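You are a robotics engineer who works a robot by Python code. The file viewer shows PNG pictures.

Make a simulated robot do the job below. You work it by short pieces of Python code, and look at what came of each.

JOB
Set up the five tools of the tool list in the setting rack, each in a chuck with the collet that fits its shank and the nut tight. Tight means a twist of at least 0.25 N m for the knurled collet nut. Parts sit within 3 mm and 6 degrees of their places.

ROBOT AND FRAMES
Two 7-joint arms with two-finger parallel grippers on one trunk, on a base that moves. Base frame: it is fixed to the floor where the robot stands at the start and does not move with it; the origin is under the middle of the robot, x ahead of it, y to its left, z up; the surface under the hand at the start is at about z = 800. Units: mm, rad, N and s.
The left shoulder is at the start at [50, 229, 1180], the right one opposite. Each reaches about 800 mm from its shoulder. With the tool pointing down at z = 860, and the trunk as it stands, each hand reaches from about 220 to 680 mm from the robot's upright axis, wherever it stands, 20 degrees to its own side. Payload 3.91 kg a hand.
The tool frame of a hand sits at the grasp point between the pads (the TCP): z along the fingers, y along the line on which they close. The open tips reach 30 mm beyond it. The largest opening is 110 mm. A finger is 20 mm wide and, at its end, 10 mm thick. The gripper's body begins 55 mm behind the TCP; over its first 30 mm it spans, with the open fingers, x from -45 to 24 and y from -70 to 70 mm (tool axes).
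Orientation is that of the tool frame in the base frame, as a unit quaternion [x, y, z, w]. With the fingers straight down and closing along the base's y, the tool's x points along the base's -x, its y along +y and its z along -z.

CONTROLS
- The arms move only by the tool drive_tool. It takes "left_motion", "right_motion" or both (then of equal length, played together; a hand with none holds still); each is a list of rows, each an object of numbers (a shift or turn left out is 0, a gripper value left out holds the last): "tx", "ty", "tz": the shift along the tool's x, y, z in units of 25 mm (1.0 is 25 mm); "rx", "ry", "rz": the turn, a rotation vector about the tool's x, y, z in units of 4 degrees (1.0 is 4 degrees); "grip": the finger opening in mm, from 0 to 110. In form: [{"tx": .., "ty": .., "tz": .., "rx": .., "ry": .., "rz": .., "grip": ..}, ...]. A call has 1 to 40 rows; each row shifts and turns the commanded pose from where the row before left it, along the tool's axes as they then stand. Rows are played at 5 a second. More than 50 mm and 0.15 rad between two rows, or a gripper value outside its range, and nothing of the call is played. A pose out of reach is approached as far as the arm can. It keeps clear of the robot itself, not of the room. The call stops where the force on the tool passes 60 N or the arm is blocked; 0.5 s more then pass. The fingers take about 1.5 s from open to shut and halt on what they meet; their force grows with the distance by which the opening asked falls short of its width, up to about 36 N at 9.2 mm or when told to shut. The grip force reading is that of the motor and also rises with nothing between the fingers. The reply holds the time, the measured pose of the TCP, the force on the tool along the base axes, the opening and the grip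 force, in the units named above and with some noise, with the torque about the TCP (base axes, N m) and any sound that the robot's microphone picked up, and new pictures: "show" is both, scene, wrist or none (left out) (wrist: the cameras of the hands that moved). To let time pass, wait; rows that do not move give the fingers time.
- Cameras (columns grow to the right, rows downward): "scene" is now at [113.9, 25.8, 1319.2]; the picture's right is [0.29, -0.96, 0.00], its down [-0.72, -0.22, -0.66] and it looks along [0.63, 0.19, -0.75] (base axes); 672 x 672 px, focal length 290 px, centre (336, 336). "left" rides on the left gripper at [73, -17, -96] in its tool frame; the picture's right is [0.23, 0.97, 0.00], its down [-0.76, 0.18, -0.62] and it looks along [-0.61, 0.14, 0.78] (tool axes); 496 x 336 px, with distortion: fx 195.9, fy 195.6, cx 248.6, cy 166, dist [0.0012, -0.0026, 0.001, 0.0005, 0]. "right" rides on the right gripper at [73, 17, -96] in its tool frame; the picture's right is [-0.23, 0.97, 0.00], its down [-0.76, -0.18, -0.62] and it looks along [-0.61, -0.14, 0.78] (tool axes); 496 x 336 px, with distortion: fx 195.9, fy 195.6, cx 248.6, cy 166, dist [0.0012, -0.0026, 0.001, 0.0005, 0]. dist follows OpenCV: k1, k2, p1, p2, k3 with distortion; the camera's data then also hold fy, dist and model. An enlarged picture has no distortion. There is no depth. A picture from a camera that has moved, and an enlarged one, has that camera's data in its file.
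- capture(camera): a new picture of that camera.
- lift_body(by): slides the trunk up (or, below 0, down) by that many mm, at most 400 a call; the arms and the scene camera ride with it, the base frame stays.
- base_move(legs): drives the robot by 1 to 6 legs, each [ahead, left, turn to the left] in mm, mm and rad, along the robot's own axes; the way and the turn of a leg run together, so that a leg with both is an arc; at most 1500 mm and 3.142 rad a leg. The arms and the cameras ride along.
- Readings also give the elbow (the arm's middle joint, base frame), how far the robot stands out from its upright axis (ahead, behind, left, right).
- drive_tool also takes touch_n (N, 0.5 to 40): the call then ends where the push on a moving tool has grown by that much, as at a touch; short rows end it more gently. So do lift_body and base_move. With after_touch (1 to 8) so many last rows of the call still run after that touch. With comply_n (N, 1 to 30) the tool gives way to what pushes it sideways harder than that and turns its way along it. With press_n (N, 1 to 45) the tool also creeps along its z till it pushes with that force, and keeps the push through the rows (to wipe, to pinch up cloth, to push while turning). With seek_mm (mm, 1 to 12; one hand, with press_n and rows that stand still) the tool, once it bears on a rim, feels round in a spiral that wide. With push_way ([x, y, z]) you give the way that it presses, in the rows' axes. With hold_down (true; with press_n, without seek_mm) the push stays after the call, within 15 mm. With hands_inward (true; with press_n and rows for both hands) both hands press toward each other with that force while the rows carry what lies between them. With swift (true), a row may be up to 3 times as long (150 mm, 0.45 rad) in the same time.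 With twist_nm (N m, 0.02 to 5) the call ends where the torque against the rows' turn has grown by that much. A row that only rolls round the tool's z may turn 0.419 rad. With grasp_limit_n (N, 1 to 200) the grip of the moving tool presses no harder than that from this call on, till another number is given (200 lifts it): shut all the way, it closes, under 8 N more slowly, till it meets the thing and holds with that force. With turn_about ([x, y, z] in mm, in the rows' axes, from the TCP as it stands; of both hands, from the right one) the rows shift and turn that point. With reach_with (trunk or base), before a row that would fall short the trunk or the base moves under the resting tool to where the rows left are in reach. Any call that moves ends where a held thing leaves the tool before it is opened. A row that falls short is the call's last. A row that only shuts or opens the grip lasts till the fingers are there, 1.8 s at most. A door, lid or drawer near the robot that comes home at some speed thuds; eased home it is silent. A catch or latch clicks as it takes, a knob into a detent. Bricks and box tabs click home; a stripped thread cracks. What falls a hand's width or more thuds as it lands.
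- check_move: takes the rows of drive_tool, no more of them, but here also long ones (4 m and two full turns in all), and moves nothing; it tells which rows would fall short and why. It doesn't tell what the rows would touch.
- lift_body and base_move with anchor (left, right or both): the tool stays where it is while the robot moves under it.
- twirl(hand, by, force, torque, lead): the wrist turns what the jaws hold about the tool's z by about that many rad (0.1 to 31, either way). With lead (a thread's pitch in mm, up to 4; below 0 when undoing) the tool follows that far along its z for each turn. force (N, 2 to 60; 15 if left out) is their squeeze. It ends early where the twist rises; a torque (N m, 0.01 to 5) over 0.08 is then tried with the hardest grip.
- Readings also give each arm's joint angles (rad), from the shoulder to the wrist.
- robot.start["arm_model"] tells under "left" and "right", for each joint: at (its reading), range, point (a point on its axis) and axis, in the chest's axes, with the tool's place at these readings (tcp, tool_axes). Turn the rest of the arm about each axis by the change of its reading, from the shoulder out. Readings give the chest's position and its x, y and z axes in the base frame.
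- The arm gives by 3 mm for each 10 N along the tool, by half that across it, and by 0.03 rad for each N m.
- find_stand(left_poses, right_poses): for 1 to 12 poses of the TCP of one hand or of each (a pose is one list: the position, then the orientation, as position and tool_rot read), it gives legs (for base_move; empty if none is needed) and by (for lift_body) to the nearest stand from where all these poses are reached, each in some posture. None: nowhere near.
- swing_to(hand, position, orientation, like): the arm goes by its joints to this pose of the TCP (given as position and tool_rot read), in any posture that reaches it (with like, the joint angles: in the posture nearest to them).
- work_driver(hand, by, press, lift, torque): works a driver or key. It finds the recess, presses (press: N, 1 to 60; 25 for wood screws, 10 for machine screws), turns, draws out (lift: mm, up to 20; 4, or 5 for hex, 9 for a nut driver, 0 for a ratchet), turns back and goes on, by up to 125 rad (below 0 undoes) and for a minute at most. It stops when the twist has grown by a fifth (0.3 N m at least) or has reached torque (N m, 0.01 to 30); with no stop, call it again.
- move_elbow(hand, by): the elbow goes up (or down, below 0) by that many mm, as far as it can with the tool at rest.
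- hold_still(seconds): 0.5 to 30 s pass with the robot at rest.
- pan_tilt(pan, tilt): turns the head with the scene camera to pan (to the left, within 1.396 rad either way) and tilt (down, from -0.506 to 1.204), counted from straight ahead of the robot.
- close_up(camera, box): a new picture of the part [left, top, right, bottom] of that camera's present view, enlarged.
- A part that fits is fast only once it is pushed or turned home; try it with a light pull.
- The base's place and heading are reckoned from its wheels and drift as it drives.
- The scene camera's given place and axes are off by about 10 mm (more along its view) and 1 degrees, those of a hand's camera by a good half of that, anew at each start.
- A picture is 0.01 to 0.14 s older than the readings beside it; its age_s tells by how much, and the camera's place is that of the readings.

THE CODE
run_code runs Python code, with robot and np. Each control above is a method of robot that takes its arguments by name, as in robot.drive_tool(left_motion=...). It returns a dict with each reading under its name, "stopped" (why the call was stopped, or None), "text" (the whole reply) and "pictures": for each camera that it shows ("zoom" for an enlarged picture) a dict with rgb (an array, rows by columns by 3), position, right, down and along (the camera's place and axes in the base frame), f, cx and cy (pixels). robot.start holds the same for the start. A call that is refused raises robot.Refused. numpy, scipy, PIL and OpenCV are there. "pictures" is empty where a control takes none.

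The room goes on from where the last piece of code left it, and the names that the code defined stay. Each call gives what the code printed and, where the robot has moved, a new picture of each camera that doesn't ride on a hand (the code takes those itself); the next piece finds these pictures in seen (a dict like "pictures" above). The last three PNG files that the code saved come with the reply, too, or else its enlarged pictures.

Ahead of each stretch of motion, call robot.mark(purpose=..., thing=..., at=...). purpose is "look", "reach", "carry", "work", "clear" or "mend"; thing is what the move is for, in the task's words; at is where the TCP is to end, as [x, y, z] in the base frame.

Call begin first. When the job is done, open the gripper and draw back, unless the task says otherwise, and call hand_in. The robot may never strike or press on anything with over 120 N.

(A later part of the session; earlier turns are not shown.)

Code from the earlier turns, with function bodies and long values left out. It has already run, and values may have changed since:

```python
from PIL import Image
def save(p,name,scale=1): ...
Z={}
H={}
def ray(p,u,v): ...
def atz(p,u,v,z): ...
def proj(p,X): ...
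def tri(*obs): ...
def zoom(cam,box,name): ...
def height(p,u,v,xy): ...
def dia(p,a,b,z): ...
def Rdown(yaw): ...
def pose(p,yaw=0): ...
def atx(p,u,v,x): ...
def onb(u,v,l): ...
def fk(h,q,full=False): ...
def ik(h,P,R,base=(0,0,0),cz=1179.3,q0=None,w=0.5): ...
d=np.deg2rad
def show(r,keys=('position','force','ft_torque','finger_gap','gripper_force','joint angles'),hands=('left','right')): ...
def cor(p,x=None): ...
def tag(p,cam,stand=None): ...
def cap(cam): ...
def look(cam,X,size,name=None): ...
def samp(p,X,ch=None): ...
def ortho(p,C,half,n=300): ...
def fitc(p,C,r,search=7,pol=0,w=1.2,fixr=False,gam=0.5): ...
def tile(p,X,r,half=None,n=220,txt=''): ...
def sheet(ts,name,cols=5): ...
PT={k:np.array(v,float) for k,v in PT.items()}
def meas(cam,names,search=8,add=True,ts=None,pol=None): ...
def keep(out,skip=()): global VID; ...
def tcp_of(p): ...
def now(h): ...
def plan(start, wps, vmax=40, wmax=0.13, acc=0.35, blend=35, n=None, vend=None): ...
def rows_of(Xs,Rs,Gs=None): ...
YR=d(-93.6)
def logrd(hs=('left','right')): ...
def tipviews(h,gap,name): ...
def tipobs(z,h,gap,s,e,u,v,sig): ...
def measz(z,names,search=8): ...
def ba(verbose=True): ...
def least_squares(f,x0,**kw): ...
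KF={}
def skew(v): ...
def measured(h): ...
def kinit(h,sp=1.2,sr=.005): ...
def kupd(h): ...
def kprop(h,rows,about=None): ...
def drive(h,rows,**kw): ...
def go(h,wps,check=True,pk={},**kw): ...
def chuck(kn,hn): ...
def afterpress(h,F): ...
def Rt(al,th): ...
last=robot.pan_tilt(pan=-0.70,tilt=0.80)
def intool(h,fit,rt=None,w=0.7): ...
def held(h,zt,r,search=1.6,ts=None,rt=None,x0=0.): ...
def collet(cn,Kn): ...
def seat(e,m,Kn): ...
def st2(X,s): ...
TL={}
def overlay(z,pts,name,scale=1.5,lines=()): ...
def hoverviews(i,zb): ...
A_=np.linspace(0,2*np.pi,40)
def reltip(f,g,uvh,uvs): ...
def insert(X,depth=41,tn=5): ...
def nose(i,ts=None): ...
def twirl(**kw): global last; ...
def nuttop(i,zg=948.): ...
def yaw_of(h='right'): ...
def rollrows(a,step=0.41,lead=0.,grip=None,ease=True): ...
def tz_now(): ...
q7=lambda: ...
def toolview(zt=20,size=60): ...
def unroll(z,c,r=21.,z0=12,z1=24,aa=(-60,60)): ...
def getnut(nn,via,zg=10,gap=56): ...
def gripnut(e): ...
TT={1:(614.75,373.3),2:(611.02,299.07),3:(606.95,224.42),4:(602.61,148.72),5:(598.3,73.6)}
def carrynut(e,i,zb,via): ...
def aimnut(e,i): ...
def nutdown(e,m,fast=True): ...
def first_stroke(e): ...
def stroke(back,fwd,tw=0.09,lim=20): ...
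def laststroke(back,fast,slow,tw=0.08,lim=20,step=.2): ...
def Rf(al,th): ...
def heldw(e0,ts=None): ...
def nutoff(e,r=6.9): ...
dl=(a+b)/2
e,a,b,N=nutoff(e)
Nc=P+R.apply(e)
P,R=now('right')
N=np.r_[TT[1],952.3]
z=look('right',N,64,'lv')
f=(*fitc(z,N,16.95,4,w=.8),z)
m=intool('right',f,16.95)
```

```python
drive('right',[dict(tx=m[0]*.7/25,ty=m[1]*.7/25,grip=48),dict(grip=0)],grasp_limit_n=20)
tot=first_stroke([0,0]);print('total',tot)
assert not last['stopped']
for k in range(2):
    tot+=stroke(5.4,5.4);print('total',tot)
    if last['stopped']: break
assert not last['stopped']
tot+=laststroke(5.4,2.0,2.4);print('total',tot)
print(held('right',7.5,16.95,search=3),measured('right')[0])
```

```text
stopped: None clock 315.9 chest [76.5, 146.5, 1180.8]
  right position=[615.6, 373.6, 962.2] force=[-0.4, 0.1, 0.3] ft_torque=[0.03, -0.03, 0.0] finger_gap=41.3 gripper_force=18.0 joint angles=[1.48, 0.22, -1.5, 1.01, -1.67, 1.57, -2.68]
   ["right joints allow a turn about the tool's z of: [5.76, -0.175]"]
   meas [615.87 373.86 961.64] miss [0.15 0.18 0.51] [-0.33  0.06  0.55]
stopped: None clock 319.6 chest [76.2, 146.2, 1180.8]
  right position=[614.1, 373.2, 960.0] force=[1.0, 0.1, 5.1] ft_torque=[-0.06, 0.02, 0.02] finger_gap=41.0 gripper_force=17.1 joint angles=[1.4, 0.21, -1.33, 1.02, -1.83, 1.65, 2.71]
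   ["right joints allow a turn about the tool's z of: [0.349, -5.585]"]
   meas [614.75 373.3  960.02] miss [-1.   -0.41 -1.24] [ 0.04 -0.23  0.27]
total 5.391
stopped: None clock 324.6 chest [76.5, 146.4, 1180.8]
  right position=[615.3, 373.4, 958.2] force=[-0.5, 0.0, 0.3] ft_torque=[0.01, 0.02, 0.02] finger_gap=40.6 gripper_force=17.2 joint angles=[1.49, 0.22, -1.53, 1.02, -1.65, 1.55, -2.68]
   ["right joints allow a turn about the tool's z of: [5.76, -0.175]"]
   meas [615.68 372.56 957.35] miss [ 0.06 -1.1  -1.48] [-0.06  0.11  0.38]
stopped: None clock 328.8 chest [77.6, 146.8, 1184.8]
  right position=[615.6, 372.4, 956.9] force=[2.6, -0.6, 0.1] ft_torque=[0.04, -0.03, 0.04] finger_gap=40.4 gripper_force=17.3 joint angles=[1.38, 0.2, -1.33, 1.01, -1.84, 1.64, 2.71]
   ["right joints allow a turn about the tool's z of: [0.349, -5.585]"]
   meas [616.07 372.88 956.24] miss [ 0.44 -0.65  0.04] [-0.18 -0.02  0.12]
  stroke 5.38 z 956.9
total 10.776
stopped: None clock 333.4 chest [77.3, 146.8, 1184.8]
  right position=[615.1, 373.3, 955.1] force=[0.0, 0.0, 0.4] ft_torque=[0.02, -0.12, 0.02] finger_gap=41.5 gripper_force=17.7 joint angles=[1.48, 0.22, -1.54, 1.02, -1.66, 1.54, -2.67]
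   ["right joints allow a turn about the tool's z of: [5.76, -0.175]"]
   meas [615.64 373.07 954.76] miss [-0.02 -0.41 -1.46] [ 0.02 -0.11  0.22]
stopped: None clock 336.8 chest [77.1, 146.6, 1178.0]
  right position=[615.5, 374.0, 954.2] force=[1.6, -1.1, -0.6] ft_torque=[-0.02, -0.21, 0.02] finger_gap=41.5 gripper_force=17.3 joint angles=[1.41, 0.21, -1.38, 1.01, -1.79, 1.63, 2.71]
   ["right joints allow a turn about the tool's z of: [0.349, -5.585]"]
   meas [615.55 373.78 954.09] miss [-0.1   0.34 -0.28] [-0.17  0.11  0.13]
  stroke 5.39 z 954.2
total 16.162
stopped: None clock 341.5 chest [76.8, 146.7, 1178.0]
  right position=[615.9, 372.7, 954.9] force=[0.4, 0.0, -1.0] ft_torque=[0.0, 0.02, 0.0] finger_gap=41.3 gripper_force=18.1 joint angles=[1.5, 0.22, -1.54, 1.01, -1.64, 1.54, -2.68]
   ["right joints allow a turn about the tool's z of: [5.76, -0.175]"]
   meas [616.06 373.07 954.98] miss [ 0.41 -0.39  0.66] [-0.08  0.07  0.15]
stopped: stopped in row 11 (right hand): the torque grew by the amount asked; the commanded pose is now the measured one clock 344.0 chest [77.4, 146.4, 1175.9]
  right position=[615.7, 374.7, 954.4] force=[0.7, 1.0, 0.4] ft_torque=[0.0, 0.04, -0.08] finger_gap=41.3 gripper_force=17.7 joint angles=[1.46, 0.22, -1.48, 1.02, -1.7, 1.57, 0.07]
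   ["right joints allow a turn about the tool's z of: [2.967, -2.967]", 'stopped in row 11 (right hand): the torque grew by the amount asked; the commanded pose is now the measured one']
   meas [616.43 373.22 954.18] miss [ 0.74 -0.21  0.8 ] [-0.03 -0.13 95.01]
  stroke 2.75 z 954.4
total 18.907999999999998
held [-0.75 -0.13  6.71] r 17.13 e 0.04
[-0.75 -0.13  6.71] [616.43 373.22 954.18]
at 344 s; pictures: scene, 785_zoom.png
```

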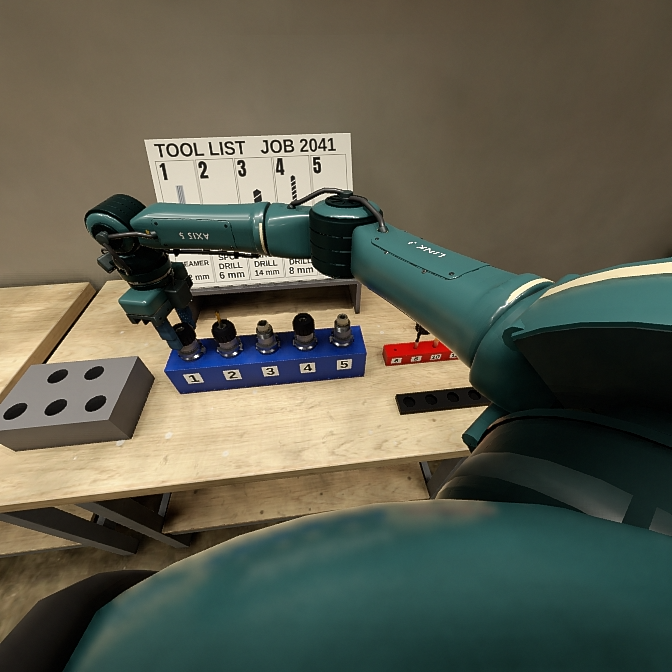

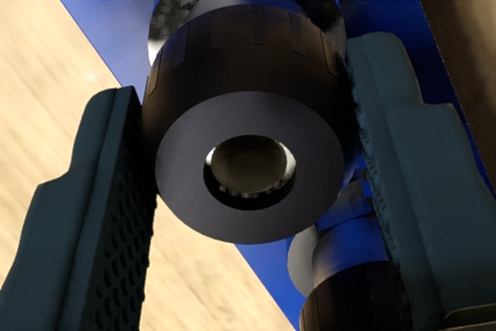

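```python
drive('right',rollrows(-.35,.2,lead=1.5,ease=False))
P=KF['right'][0].copy()
robot.mark(purpose='clear',thing='collet nut',at=[P[0],P[1],1025])
drive('right',[dict(grip=54)],grasp_limit_n=200)
def gettool(D,name,via,dz=8,top=1020):
    tp=TL[D][1];ft=TL[D][0];g=np.array([(tp[0]+ft[0])/2-.3,(tp[1]+ft[1])/2+.6,tp[2]+dz])
    robot.mark(purpose='reach',thing=name,at=list(g))
    go('right',via+[((g[0],g[1],top),Rdown(YR),D+18),(g,None,None)],pk=dict(blend=[22]*len(via)+[30],acc=.3,wmax=.14))
    P,R=now('right');zf=P[2]-832;z=look('right',P+R.apply([0,0,(dz+zf)/2]),zf*.6+35,'lv')
    overlay(z,[P+R.apply([0,0,k]) for k in (dz,30,zf)],'lv.png',2)
gettool(10,'stub drill 10 mm',[((P[0],P[1],1030),None,None)])
```

```text
stopped: None clock 345.1 chest [77.6, 146.4, 1175.8]
  right position=[615.7, 374.8, 954.4] force=[-0.3, 0.1, -0.2] ft_torque=[0.01, -0.03, 0.02] finger_gap=41.3 gripper_force=17.8 joint angles=[1.47, 0.22, -1.48, 1.02, -1.69, 1.57, -0.29]
   ["right joints allow a turn about the tool's z of: [3.316, -2.618]"]
   meas [616.   373.22 954.58] miss [-0.43  0.    0.32] [0.03 0.14 0.36]
stopped: None clock 346.3 chest [77.4, 146.3, 1175.9]
  right position=[614.0, 374.1, 954.5] force=[0.1, 1.2, -1.1] ft_torque=[-0.03, 0.02, -0.02] finger_gap=54.1 gripper_force=0.0 joint angles=[1.47, 0.22, -1.48, 1.02, -1.69, 1.57, -0.28]
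   ["right joints allow a turn about the tool's z of: [3.316, -2.618]"]
stopped: None clock 351.0 chest [76.6, 145.9, 1174.1]
  right position=[585.2, -135.1, 897.7] force=[0.1, 0.0, 0.5] ft_torque=[-0.03, -0.03, 0.01] finger_gap=28.9 gripper_force=0.0 joint angles=[1.24, 1.76, -1.58, 1.94, -1.64, 1.24, -0.78]
   ["right joints allow a turn about the tool's z of: [3.665, -2.094]"]
   meas [ 585.88 -136.21  897.44] miss [-0.94  0.62 -0.72] [ 0.01 -0.01  0.17]
at 351 s; pictures: scene, lv.png
```

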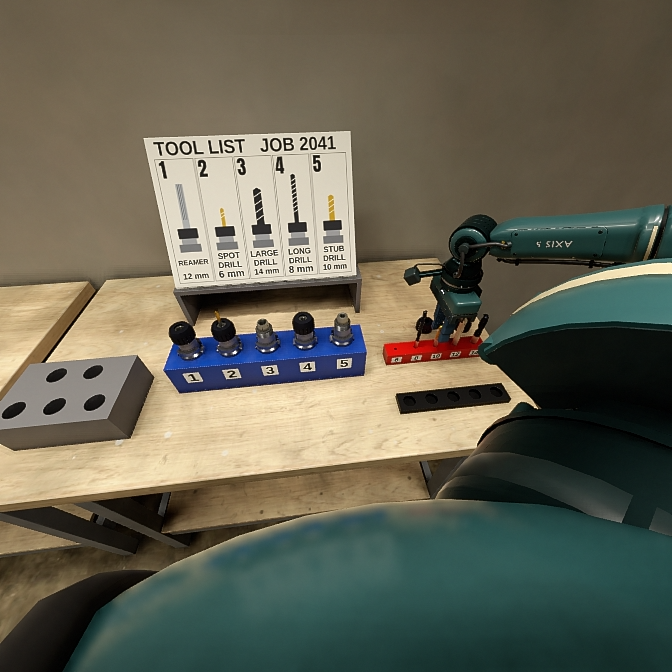

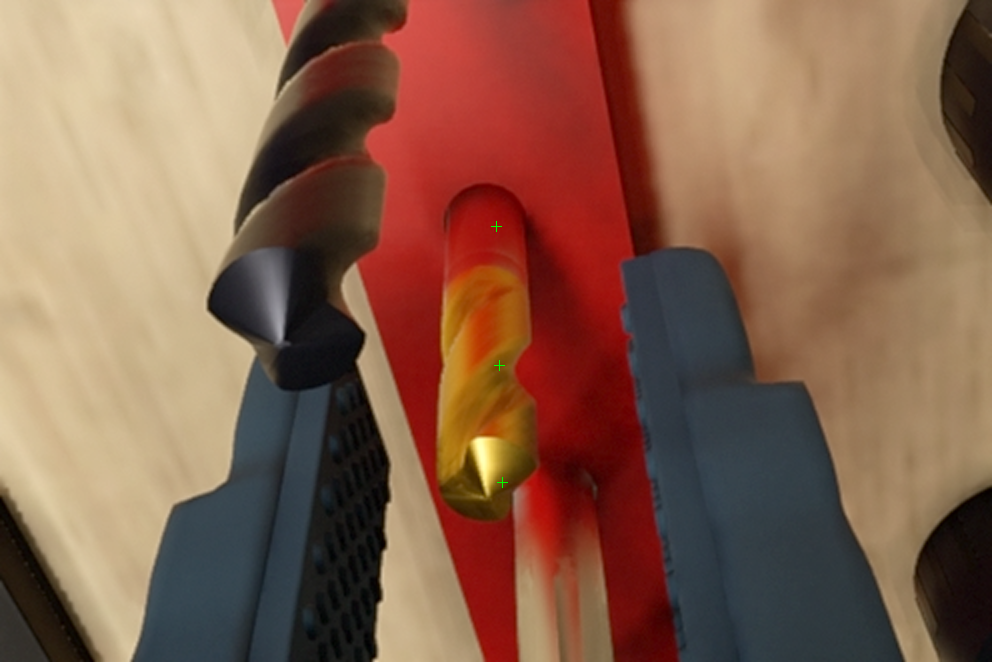

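```python
def tooloff(D,uvt,uvf):
    z=Z['lv'];P,R=tcp_of(z);a=R.inv().apply(atz(z,uvt[0]/2,uvt[1]/2,TL[D][1][2])-P);b=R.inv().apply(atz(z,uvf[0]/2,uvf[1]/2,832)-P);print('tip',a,'foot',b);return a,b
def griptool(D,a,b):
    off=(a+b)/2
    drive('right',[dict(tx=float(off[0])*.5/25,ty=float(off[1])*.85/25,grip=D+8),dict(grip=0)] if np.abs(off[:2]).max()>.7 else [dict(grip=0)],grasp_limit_n=200)
    assert D-3<last['right_finger_gap']<D+1
def carrytool(name,i,ztop,clear,blend=20,via=[]):
    P=KF['right'][0].copy();zb=P[2]-808;t=np.array([TT[i][0]+.3,TT[i][1]-.4,ztop+zb+9])
    robot.mark(purpose='carry',thing=name,at=[t[0],t[1],909.4+zb])
    go('right',[((P[0],P[1],clear+zb),Rdown(YR),None)]+[((x,y,zz+zb),None,None) for x,y,zz in via]+[((t[0],t[1],max(t[2]+14,clear+zb-8)),None,None),(t,None,None)],pk=dict(blend=[blend]+[50]*len(via)+[12],acc=.25))
    return zb
a,b=tooloff(10,(487,494),(485,222));griptool(10,a,b)
zb=carrytool('stub drill 10 mm',5,944.4,972)
f,g=hoverviews(5,zb)
```

```text
tip [-0.38 -1.61  7.02] foot [ 0.99 -1.28 65.18]
stopped: None clock 351.7 chest [76.5, 145.9, 1174.1]
  right position=[584.8, -135.1, 897.7] force=[-0.7, -0.5, -0.3] ft_torque=[-0.02, 0.03, 0.0] finger_gap=8.7 gripper_force=36.3 joint angles=[1.24, 1.76, -1.58, 1.94, -1.64, 1.24, -0.78]
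   ["right joints allow a turn about the tool's z of: [3.665, -2.094]"]
   meas [ 585.49 -136.2   897.39] miss [ 0.56 -0.02 -0.2 ] [-0.02  0.1   0.24]
stopped: None clock 354.8 chest [77.0, 145.9, 1179.5]
  right position=[597.9, 73.6, 1041.9] force=[-0.1, -0.4, -0.6] ft_torque=[0.0, 0.03, -0.01] finger_gap=8.7 gripper_force=36.1 joint angles=[1.43, 1.19, -1.23, 1.94, -1.55, 1.78, -0.24]
   ["right joints allow a turn about the tool's z of: [3.142, -2.618]"]
   meas [ 598.45   73.13 1041.76] miss [-0.37 -0.06 -1.16] [ 0.02 -0.04  0.11]
collet in tool [-0.91  0.04 97.33] (array([599.13,  71.81, 944.3 ]), np.float64(9.750881716470015), np.float64(0.05808986151809196))
scene collet (array([597.44,  73.48, 944.3 ]), np.float64(9.751847372728424), np.float64(0.0660605186877562))
at 355 s; pictures: scene, lv.png, sv.png
```

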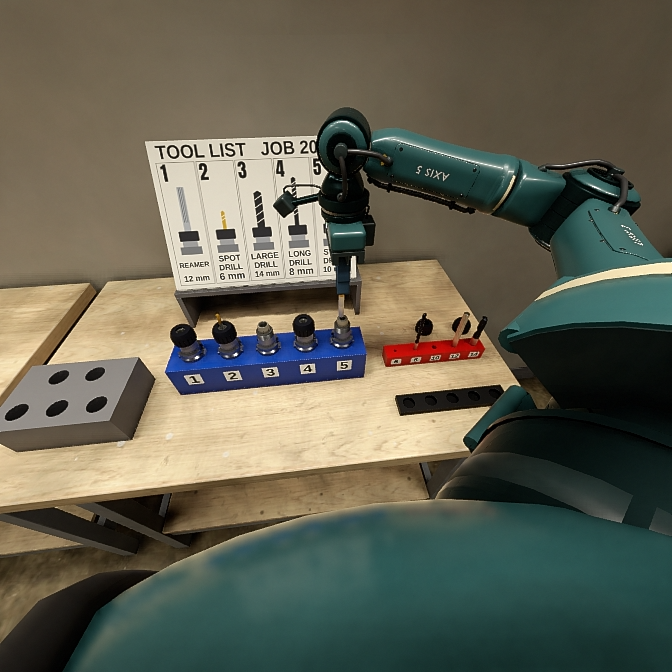

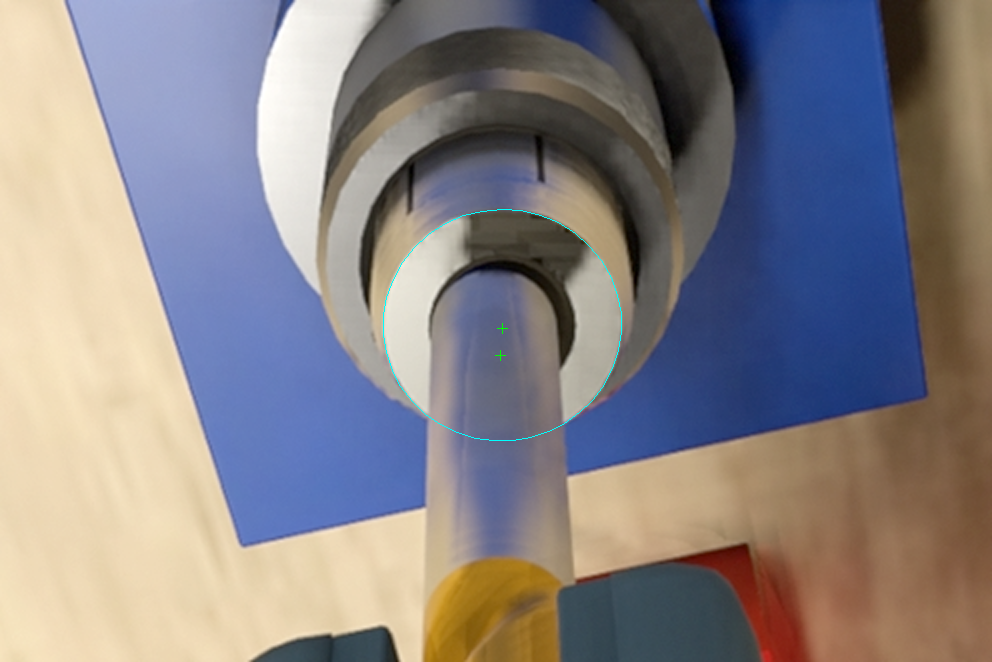

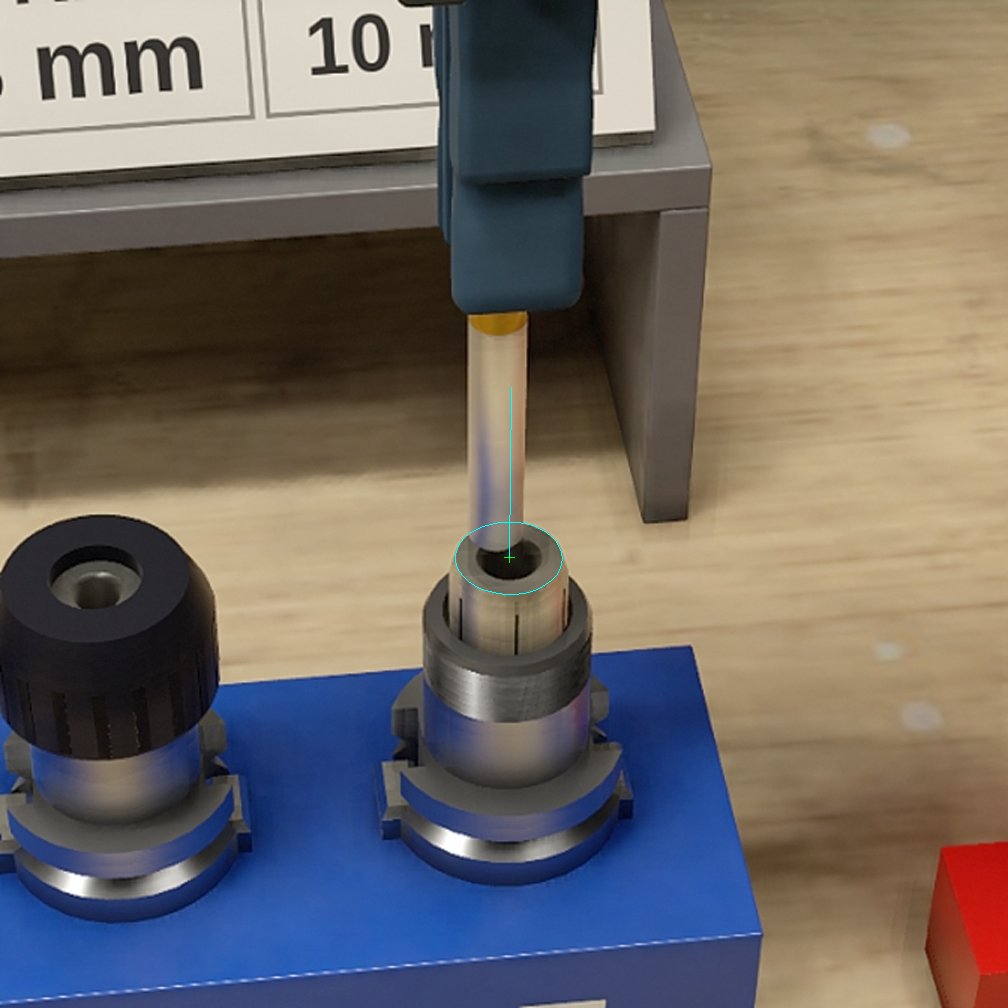

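```python
X=reltip(f,g,(494,327),(496,533))
def insert(X,depth=39,tn=5,drop=None):
    P,R=KF['right'][:2];P=P.copy();z0=measured('right')[0][2]-X[2]
    t=P-np.r_[X[:2],0];dr=min(4,X[2]/3) if drop is None else drop
    rows=plan((P,R,0),[((t[0],t[1],P[2]-dr),None,None)],vmax=2.5,acc=1)
    rows+=plan((t-[0,0,dr],R,0),[((t[0],t[1],P[2]-X[2]-depth),None,None)],vmax=5,acc=.5)
    drive('right',rows,touch_n=tn)
    dep=z0-measured('right')[0][2];print('depth',dep);return z0,dep
z0,dep=insert(X)
overlay(look('right',PT['C5'],60,'lv'),[],'lv.png',1.5);cap('scene');overlay(look('scene',PT['C5']+[0,0,10],60,'sv'),[],'sv.png',1)
```

```text
end rel. to bore [0.06 2.6  6.38] [0.1, 0.1] in tool [ 1.7  -0.06 90.95]
stopped: None clock 357.8 chest [76.8, 146.0, 1179.5]
  right position=[597.0, 71.4, 999.3] force=[-0.3, 3.0, 2.5] ft_torque=[0.14, 0.06, 0.02] finger_gap=8.7 gripper_force=36.2 joint angles=[1.34, 1.21, -1.27, 1.95, -1.61, 1.68, -0.26]
   ["right joints allow a turn about the tool's z of: [3.142, -2.618]"]
   meas [597.95  70.68 999.47] miss [-0.63  0.1   2.34] [ 0.38 -0.06  0.11]
depth 35.9149729937576
at 358 s; pictures: scene, lv.png, sv.png
```

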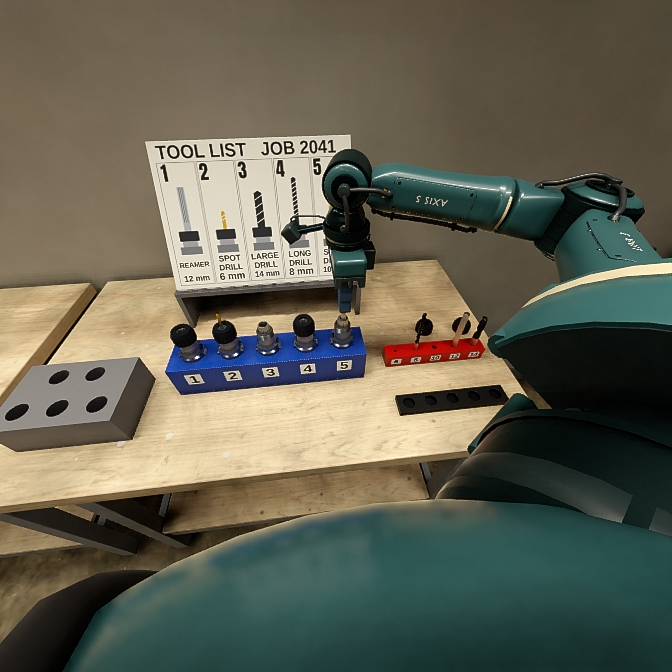

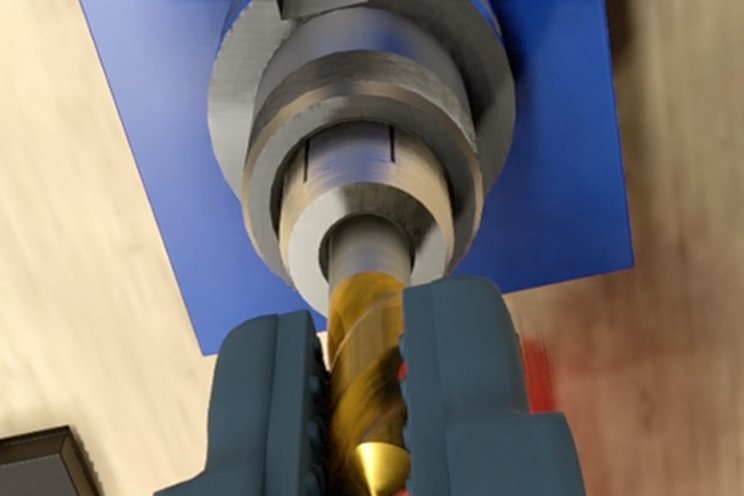

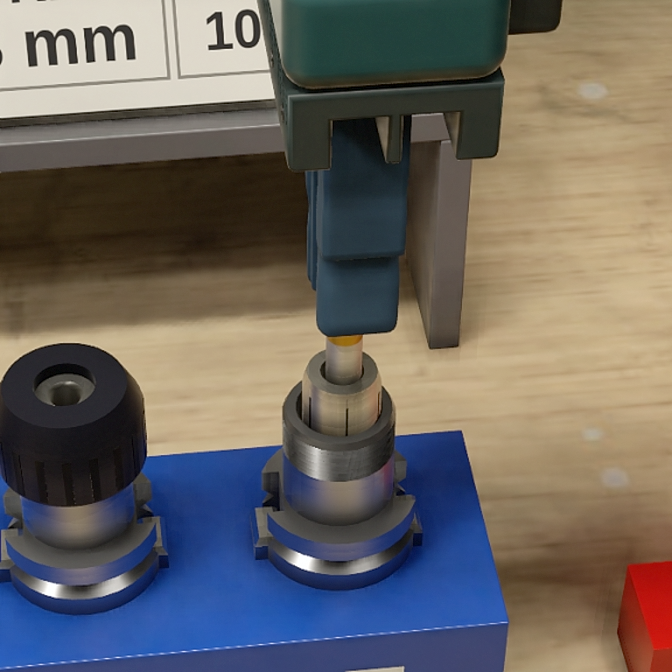

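```python
P=KF['right'][0].copy()
robot.mark(purpose='clear',thing='stub drill 10 mm',at=[P[0],P[1],1040])
drive('right',[dict(grip=28)])
def getnut(nn,via,zg=10,gap=56,up=160):
    n=PT[nn];g=np.array([n[0]-.8,n[1]+.3,n[2]+zg])
    robot.mark(purpose='reach',thing='collet nut',at=list(g))
    go('right',via+[(g+[0,0,up],Rdown(YR),gap),(g,None,None)],pk=dict(blend=[16]*len(via)+[40],acc=.3,wmax=.14))
    ts=[];P,R=now('right');o=meas('right',[nn],search=4,ts=ts);e=intool('right',o[nn],16.95);print('in tool',e);sheet(ts,'s.png',1)
    assert np.abs(e[:2]).max()<4 and o[nn][2]<.15 and abs(o[nn][1]-16.95)<.45
    return e
e=getnut('n2',[((P[0],P[1],1045),None,None)])
e=gripnut(e)
e,ms,mf,mn=carrynut(e,5,998,[])
```

```text
stopped: None clock 359.0 chest [77.0, 145.8, 1179.5]
  right position=[596.9, 71.2, 999.3] force=[0.6, -0.1, 0.5] ft_torque=[0.01, -0.01, -0.02] finger_gap=28.6 gripper_force=0.0 joint angles=[1.34, 1.22, -1.27, 1.95, -1.61, 1.67, -0.26]
   ["right joints allow a turn about the tool's z of: [3.142, -2.618]"]
stopped: None clock 362.2 chest [77.1, 145.8, 1179.5]
  right position=[674.4, -152.0, 833.7] force=[0.3, 0.2, 0.1] ft_torque=[-0.02, -0.02, -0.01] finger_gap=55.8 gripper_force=0.1 joint angles=[0.97, 1.47, -1.42, 1.46, -1.58, 1.12, -1.0]
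   ["right joints allow a turn about the tool's z of: [3.84, -1.92]"]
   meas [ 674.59 -152.5   833.79] miss [ 2.73  0.08 -1.24] [ 0.23 -0.04  0.17]
right n2 [ 671.68 -152.34  825.04] d [-0.98  0.54] r 16.85 e 0.03
in tool [ 0.14 -3.23  9.28]
stopped: None clock 363.3 chest [77.0, 145.8, 1179.5]
  right position=[671.4, -150.7, 836.3] force=[0.2, -0.3, 0.3] ft_torque=[0.01, -0.03, 0.0] finger_gap=40.9 gripper_force=35.7 joint angles=[0.97, 1.48, -1.42, 1.48, -1.58, 1.12, -0.99]
   ["right joints allow a turn about the tool's z of: [3.84, -1.92]"]
   meas [ 671.55 -151.24  835.92] miss [0.94 0.93 1.49] [ 0.12 -0.04  0.12]
held [-0.37 -0.08  9.91] r 16.81 e 0.03
stopped: None clock 366.8 chest [76.4, 146.6, 1185.5]
  right position=[596.4, 73.1, 1034.4] force=[-0.3, -0.4, -0.4] ft_torque=[0.0, 0.03, 0.0] finger_gap=40.9 gripper_force=35.7 joint angles=[1.32, 1.18, -1.14, 1.94, -1.59, 1.79, -0.23]
   ["right joints allow a turn about the tool's z of: [3.142, -2.618]"]
   meas [ 597.26   71.78 1034.86] miss [-1.87 -1.88  0.95] [-0.01 -0.02 -0.22]
held [-0.36 -0.1   9.97] r 16.94 e 0.04
nose 4 [607.67 149.63 930.8 ] in tool [ 79.69   4.14 104.49] r 15.02 e 0.13
via neighbour [  4.46   5.1  104.52]
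via flange [  0.44   0.5  104.52] (np.float64(23.13100419447327), np.float64(0.06503826874220428))
nose 5 [600.05  75.73 930.8 ] in tool [  5.45   1.48 104.52] r 15.00 e 0.11
at 367 s; pictures: scene, s.png
```

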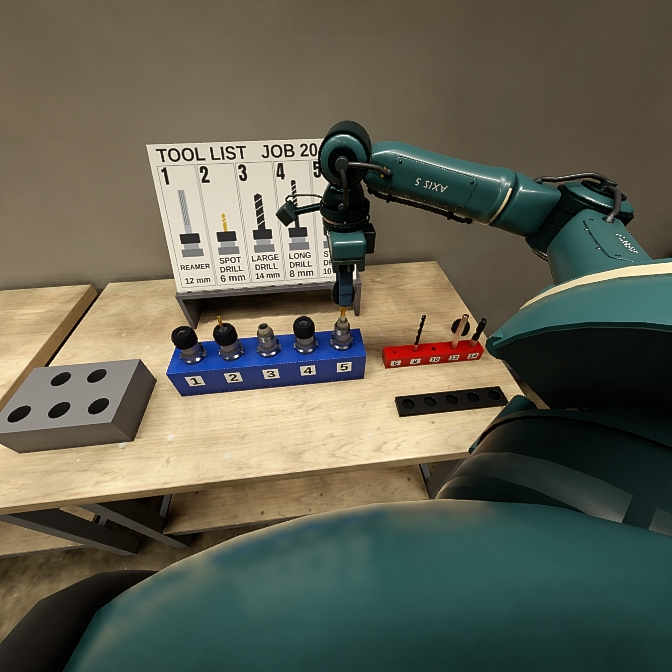

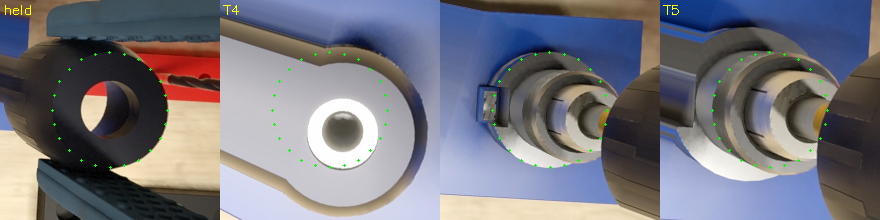

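```python
def aimnut(e,i):
    ts=[];e=held('right',e[2],16.95,x0=e[0],ts=ts);P,R=tcp_of(H['right']);j=i-1
    Pm=measured('right')[0];dz=P[2]-Pm[2]
    N2=np.r_[TT[j],948+dz];z2=look('right',N2,60);mn=None
    if z2 is not None:
        f=fitc(z2,N2,16.95,3.5,w=.6,fixr=True);ts.append(tile(z2,f[0],f[1]));mn=R.inv().apply(f[0]+np.r_[np.array(TT[i])-TT[j],-17.2]-P);print('via neighbour nut',mn,f[1:])
    F=np.r_[TT[i],930.8-33+dz];z2=look('right',F,70);f=(*fitc(z2,F,23.03,3,w=.5,fixr=True),z2);ts.append(tile(z2,f[0],f[1]));mf=intool('right',f)-[0,0,33];print('via flange',mf,f[1:3])
    sheet(ts,'s.png',3);return e,mn,mf
def lowerto(e,m,rest=6):
    P,R=KF['right'][:2];P=P.copy();t=P+R.apply((m-e)*[.9,.9,0]);gap=m[2]-(e[2]+26)
    go('right',[((t[0],t[1],P[2]-min(8,gap/3)),None,None),((t[0],t[1],P[2]-gap+rest),None,None)],pk=dict(vmax=16,blend=4),)
e,mn,mf=aimnut(e,5)
lowerto(e,mf if mn is None else (mn+mf)/2)
e,mn,mf=aimnut(e,5)
```

```text
held [-0.34 -0.1   9.96] r 16.95 e 0.03
via neighbour nut [  0.69   0.44 104.06] (np.float64(17.046804884172435), np.float64(0.026216210738569366))
via flange [  0.58   0.53 104.06] (np.float64(23.08099532607788), np.float64(0.07192346009200962))
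stopped: None clock 368.7 chest [76.4, 146.6, 1185.5]
  right position=[599.7, 73.6, 971.1] force=[0.2, -0.3, -1.6] ft_torque=[0.0, -0.02, 0.02] finger_gap=40.9 gripper_force=35.5 joint angles=[1.2, 1.19, -1.2, 1.94, -1.69, 1.64, -0.25]
   ["right joints allow a turn about the tool's z of: [3.142, -2.618]"]
   meas [599.54  73.67 972.21] miss [0.66 0.   0.  ] [-0.04 -0.01 -0.22]
held [-0.41 -0.12 10.03] r 16.94 e 0.04
via neighbour nut [-0.44 -1.01 41.41] (np.float64(17.053068557645982), np.float64(0.04116835725797282))
via flange [-0.78 -0.95 41.41] (np.float64(23.13388988546452), np.float64(0.05615433151626142))
at 369 s; pictures: scene, s.png
```

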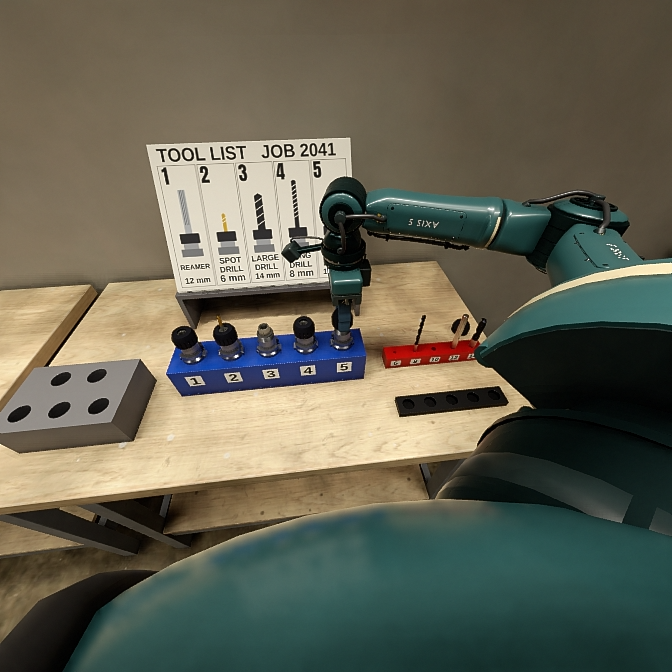

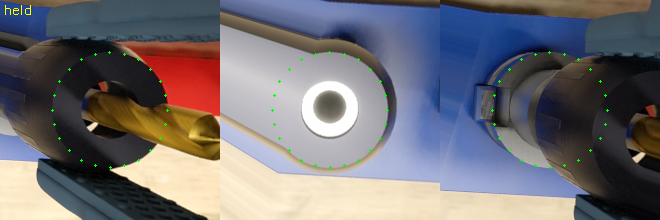

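```python
def touchnut(e,m):
    P,R=KF['right'][:2];P=P.copy();t=P+R.apply((m-e)*[.9,.9,0]);gap=m[2]-(e[2]+26);z0=measured('right')[0][2]-gap
    go('right',[((t[0],t[1],P[2]-1.5),None,None),((t[0],t[1],P[2]-gap-9),None,None)],pk=dict(vmax=2.2,acc=1,blend=0),touch_n=4)
    dep=z0-measured('right')[0][2];print('nut rim below the nose by',dep);return z0,dep
z0,dep=touchnut(e,(mn*2+mf)/3)
def first_stroke(e,to=2.84):
    a=q7();drive('right',rollrows(to-a),press_n=5,twist_nm=0.15,turn_about=[float(e[0]),float(e[1]),0])
    if last['stopped']: kinit('right',1,.005)
    else: afterpress('right',4)
    return q7()-a
robot.mark(purpose='work',thing='collet nut',at=[598.7,73.3,957])
tot=first_stroke(e);print('total',tot,'rim below nose',z0-measured('right')[0][2])
```

```text
stopped: stopped in row 7 (right hand): the force on the tool changed by as much as was asked; the commanded pose now lies on the row's line, as far along as the tool got clock 370.6 chest [76.4, 146.6, 1185.4]
  right position=[597.4, 75.0, 963.9] force=[-0.6, -0.7, -2.6] ft_torque=[0.01, -0.07, 0.0] finger_gap=40.8 gripper_force=35.2 joint angles=[1.18, 1.19, -1.21, 1.94, -1.71, 1.62, -0.25]
   ["right joints allow a turn about the tool's z of: [3.142, -2.618]", "stopped in row 7 (right hand): the force on the tool changed by as much as was asked; the commanded pose now lies on the row's line, as far along as the tool got"]
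   meas [597.45  74.35 963.26] miss [-0.87  0.75  5.44] [ 0.04 -0.05 -0.24]
nut rim below the nose by 3.566751145954754
stopped: None clock 372.9 chest [76.1, 146.8, 1185.5]
  right position=[598.8, 73.7, 961.6] force=[0.6, 2.6, 2.9] ft_torque=[-0.07, 0.08, 0.07] finger_gap=40.9 gripper_force=36.0 joint angles=[1.04, 1.17, -1.05, 1.94, -1.74, 1.67, 2.82]
   ["right joints allow a turn about the tool's z of: [0.175, -5.76]"]
   meas [598.27  73.89 961.76] miss [ 0.24  0.88 -1.34] [0.22 0.07 0.19]
total 3.0700000000000003 rim below nose 5.069422106761067
at 373 s; pictures: scene
```

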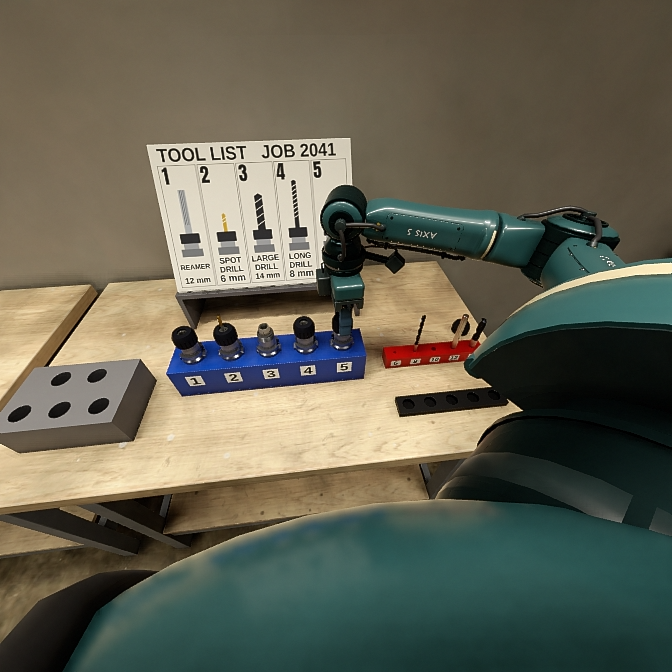

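```python
def rundown_tight(tot):
    for k in range(2):
        tot+=stroke(q7()+2.87,5.74);print('total',tot)
        assert not last['stopped']
    drive('right',[dict(grip=49)]+rollrows(-(q7()+2.87))+[dict(grip=0)],grasp_limit_n=200)
    a=q7();room=2.92-a;fast=min(18.5-tot,room-.5);t0=tz_now()
    drive('right',rollrows(fast,lead=1.5)+rollrows(room-fast,.09,lead=1.5,ease=False),twist_nm=0.40)
    if last['stopped']: kinit('right',1,.005)
    tot+=q7()-a;print('total',tot,'start torque',t0,'end',tz_now());return tot
tot=rundown_tight(tot)
print(held('right',8,16.95,search=3),measured('right')[0])
```

```text
stopped: None clock 378.1 chest [76.9, 146.7, 1183.8]
  right position=[596.9, 72.6, 959.4] force=[-3.4, 1.0, -1.8] ft_torque=[0.05, 0.02, -0.08] finger_gap=40.5 gripper_force=17.2 joint angles=[1.17, 1.2, -1.21, 1.95, -1.7, 1.61, -2.86]
   ["right joints allow a turn about the tool's z of: [5.76, 0.0]"]
   meas [597.46  72.39 959.59] miss [-0.6  -0.75 -0.98] [ 0.16  0.15 -0.27]
stopped: None clock 382.8 chest [76.2, 145.7, 1184.7]
  right position=[598.5, 73.7, 958.3] force=[1.8, 0.7, 2.9] ft_torque=[0.01, 0.04, 0.04] finger_gap=40.3 gripper_force=21.3 joint angles=[1.02, 1.17, -1.03, 1.94, -1.75, 1.67, 2.88]
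   ["right joints allow a turn about the tool's z of: [0.175, -5.76]"]
   meas [599.06  73.11 958.03] miss [ 1.06  0.05 -0.49] [-0.07  0.01 -0.61]
  stroke 5.74 z 958.3
total 8.809000000000001
stopped: None clock 387.9 chest [77.7, 145.5, 1183.8]
  right position=[597.8, 73.4, 957.9] force=[-0.4, 0.2, 0.6] ft_torque=[0.02, -0.02, -0.02] finger_gap=40.5 gripper_force=21.5 joint angles=[1.15, 1.19, -1.19, 1.94, -1.72, 1.61, -2.87]
   ["right joints allow a turn about the tool's z of: [5.76, 0.0]"]
   meas [598.39  73.43 957.74] miss [ 0.23  0.35 -0.58] [-0.27 -0.02  0.1 ]
stopped: None clock 391.9 chest [76.4, 145.9, 1183.7]
  right position=[598.6, 73.3, 957.6] force=[-0.1, 0.2, 0.2] ft_torque=[0.01, -0.04, 0.07] finger_gap=40.7 gripper_force=21.4 joint angles=[1.03, 1.17, -1.04, 1.94, -1.75, 1.66, 2.87]
   ["right joints allow a turn about the tool's z of: [0.175, -5.76]"]
   meas [598.4   72.88 957.12] miss [ 0.2  -0.25  0.48] [ 0.01 -0.05 -0.23]
  stroke 5.74 z 957.6
total 14.544
stopped: None clock 396.3 chest [77.1, 147.1, 1187.5]
  right position=[598.3, 73.2, 958.0] force=[-1.7, 2.2, -0.1] ft_torque=[0.0, 0.01, 0.0] finger_gap=40.6 gripper_force=35.7 joint angles=[1.15, 1.19, -1.2, 1.94, -1.72, 1.6, -2.87]
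   ["right joints allow a turn about the tool's z of: [5.76, 0.0]"]
   meas [598.52  72.73 957.52] miss [ 0.29 -0.37  0.69] [ 0.03 -0.01  0.05]
stopped: stopped in row 27 (right hand): the torque grew by the amount asked; the commanded pose is now the measured one clock 404.7 chest [77.5, 147.2, 1185.9]
  right position=[597.4, 73.2, 955.8] force=[-0.1, 0.0, 0.8] ft_torque=[0.07, -0.06, -0.06] finger_gap=40.2 gripper_force=36.3 joint angles=[1.05, 1.17, -1.08, 1.94, -1.75, 1.65, 2.35]
   ["right joints allow a turn about the tool's z of: [0.698, -5.236]", 'stopped in row 27 (right hand): the torque grew by the amount asked; the commanded pose is now the measured one']
   meas [597.86  73.42 954.74] miss [-0.39  0.36 -0.86] [-0.04 -0.12 32.12]
total 19.766 start torque 0.0 end -0.06
held [-1.19 -0.12  7.37] r 17.09 e 0.05
[-1.19 -0.12  7.37] [597.86  73.42 954.74]
at 405 s; pictures: scene, 871_zoom.png
```

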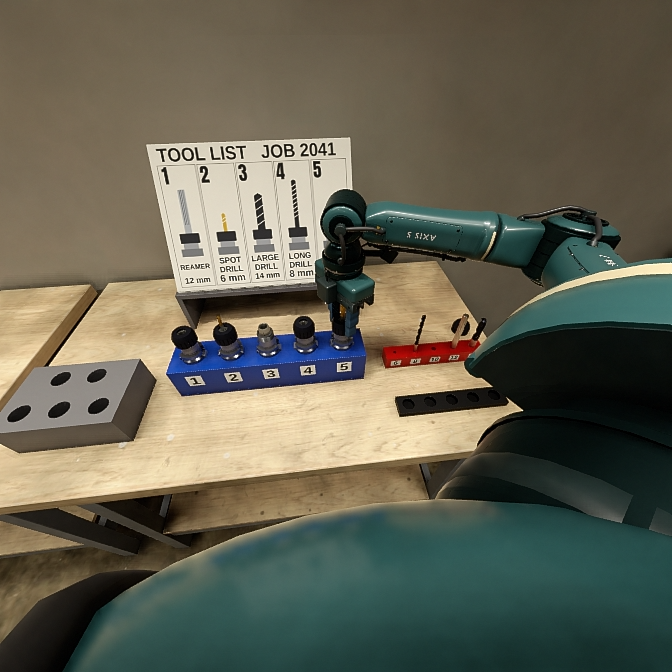

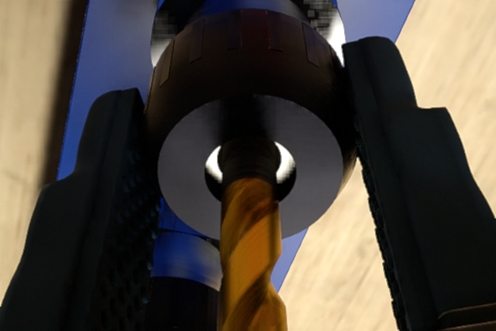

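```python
za=toolview();a1=q7()
drive('right',rollrows(.3,.04,1.5,ease=False),twist_nm=0.62)
if last['stopped']: kinit('right',1,.005)
print(q7()-a1,tz_now());e3=np.array([-1.19,-.12,7.4])
zb_=toolview();Image.fromarray(np.vstack([unroll(za,e3),unroll(zb_,e3)])).resize((1200,320)).save('u.png')
```

```text
stopped: None clock 407.4 chest [77.3, 147.2, 1186.0]
  right position=[597.1, 73.2, 955.8] force=[0.9, -0.2, 1.9] ft_torque=[-0.01, 0.01, 0.5] finger_gap=40.2 gripper_force=35.9 joint angles=[1.04, 1.17, -1.06, 1.94, -1.75, 1.65, 2.63]
   ["right joints allow a turn about the tool's z of: [0.349, -5.585]"]
   meas [597.31  72.96 955.28] miss [-0.56 -0.47  0.61] [-0.04 -0.01  1.29]
0.278 0.5
at 407 s; pictures: scene, u.png
```

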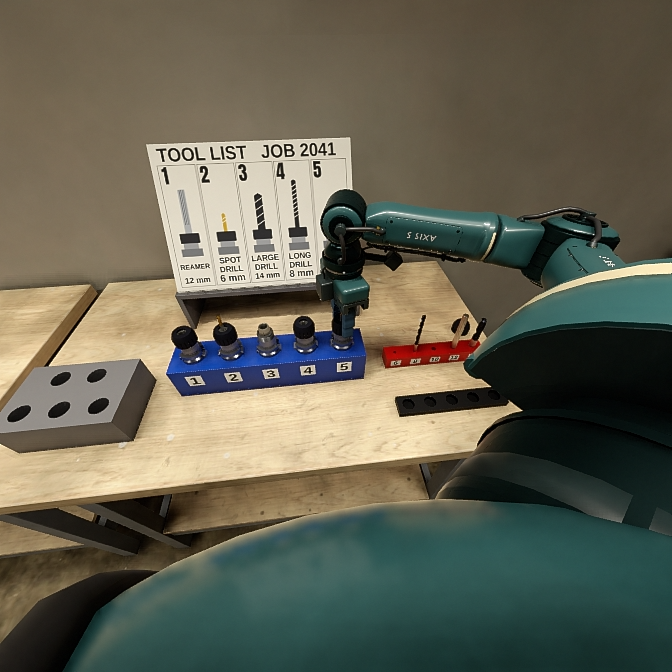

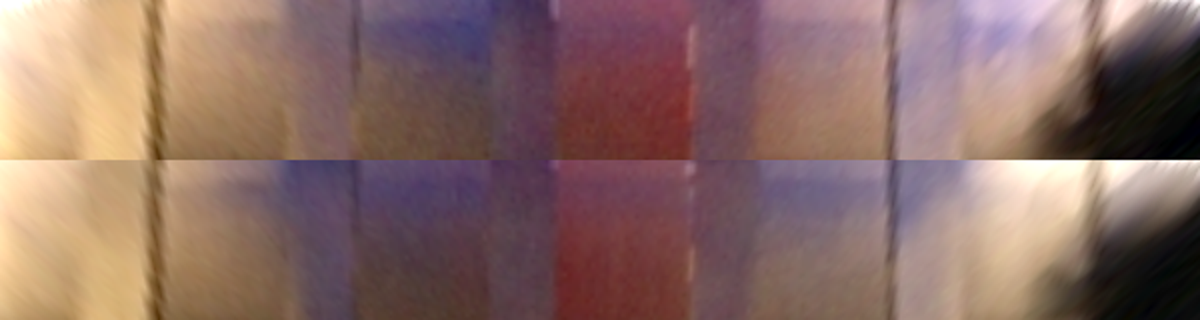

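```python
P=KF['right'][0].copy();y0=yaw_of();y0=y0-2*np.pi if y0>0 else y0;print(np.rad2deg(y0))
robot.mark(purpose='clear',thing='collet nut',at=[P[0],P[1],1040])
drive('right',[dict(grip=54)])
gettool(14,'large drill 14 mm',[((P[0],P[1],1050),Rdown(y0+d(30)),None)],dz=4,top=1030)
```

```text
-260.63888752049706
stopped: None clock 407.9 chest [77.5, 147.2, 1185.9]
  right position=[597.4, 73.8, 955.7] force=[-0.1, -0.5, 0.2] ft_torque=[0.02, 0.01, 0.03] finger_gap=53.9 gripper_force=0.1 joint angles=[1.04, 1.17, -1.06, 1.94, -1.76, 1.65, 2.65]
   ["right joints allow a turn about the tool's z of: [0.349, -5.585]"]
stopped: None clock 413.7 chest [77.1, 147.0, 1185.6]
  right position=[580.9, -225.6, 918.6] force=[0.0, -0.9, 0.5] ft_torque=[0.0, 0.0, -0.01] finger_gap=31.9 gripper_force=0.2 joint angles=[1.05, 1.91, -1.47, 1.81, -1.5, 1.15, -1.09]
   ["right joints allow a turn about the tool's z of: [4.014, -1.92]"]
   meas [ 581.66 -226.94  918.03] miss [ 0.49 -0.02  0.86] [-0.24  0.12  0.27]
at 414 s; pictures: scene, lv.png
```

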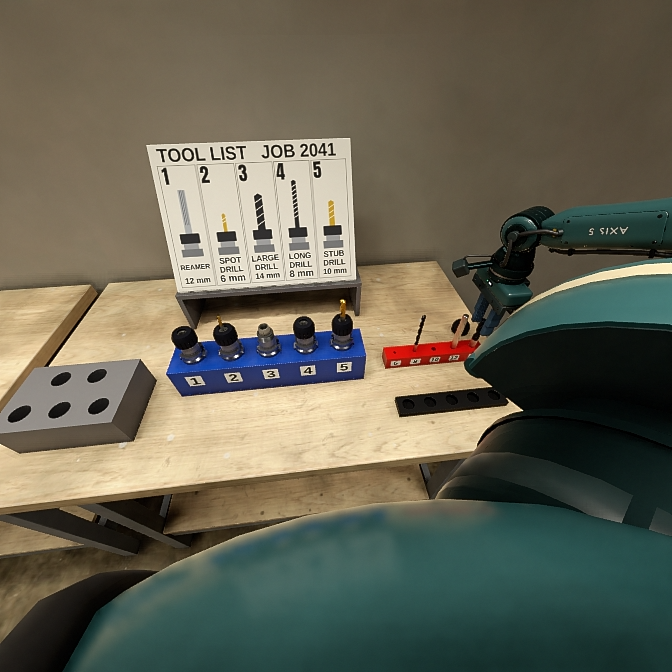

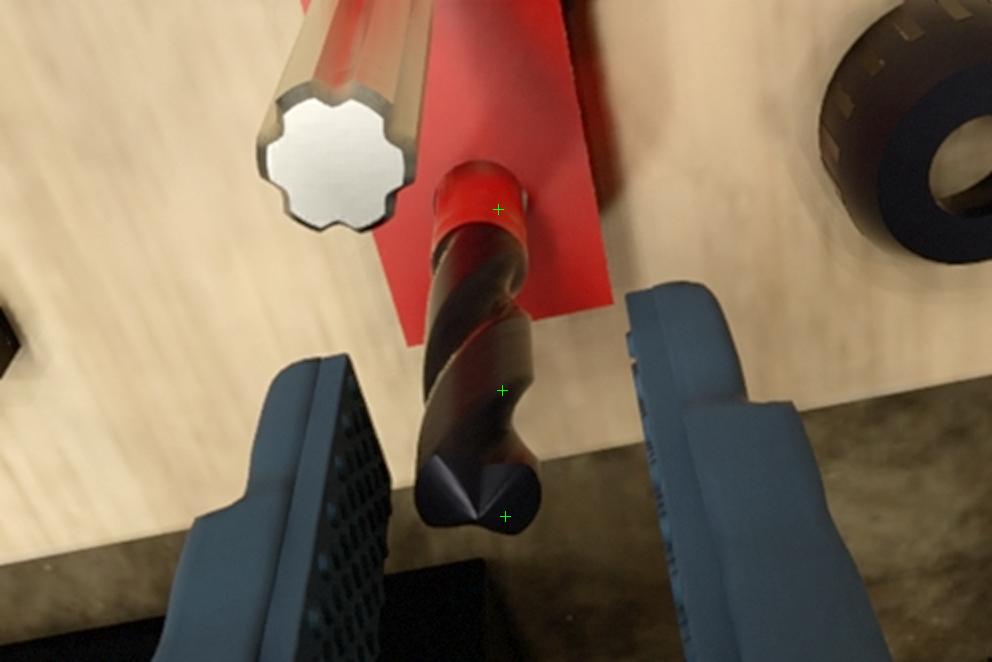

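```python
a,b=tooloff(14,(476,519),(481,203));griptool(14,a,b)
zb=carrytool('large drill 14 mm',3,944.4,965,blend=22,via=[(530,50,972)])
f,g=hoverviews(3,zb)
```

```text
tip [ 0.14 -3.18  4.29] foot [ 1.72 -2.41 85.45]
stopped: None clock 414.6 chest [77.0, 147.0, 1185.6]
  right position=[579.9, -225.4, 918.8] force=[0.4, -0.3, 0.5] ft_torque=[-0.04, 0.05, -0.02] finger_gap=13.2 gripper_force=36.0 joint angles=[1.05, 1.92, -1.47, 1.82, -1.5, 1.15, -1.08]
   ["right joints allow a turn about the tool's z of: [4.014, -1.92]"]
   meas [ 580.35 -226.31  918.63] miss [0.94 0.08 0.66] [-0.06  0.07  0.11]
stopped: None clock 419.7 chest [76.6, 146.2, 1201.5]
  right position=[606.9, 223.8, 1066.9] force=[0.3, 0.3, -0.7] ft_torque=[0.01, 0.01, 0.03] finger_gap=13.2 gripper_force=35.9 joint angles=[1.49, 0.71, -1.29, 1.62, -1.62, 1.8, -0.09]
   ["right joints allow a turn about the tool's z of: [2.967, -2.793]"]
   meas [ 607.03  223.1  1066.76] miss [-0.23 -0.92  3.11] [ 0.22 -0.09  0.15]
collet in tool [  0.73  -0.47 122.31] (array([606.93, 223.59, 944.3 ]), np.float64(9.773288677239755), np.float64(0.06797986423053899))
scene collet (array([608.47, 224.45, 944.3 ]), np.float64(9.454549346493534), np.float64(0.18358720332779635))
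at 420 s; pictures: scene, lv.png, sv.png
```

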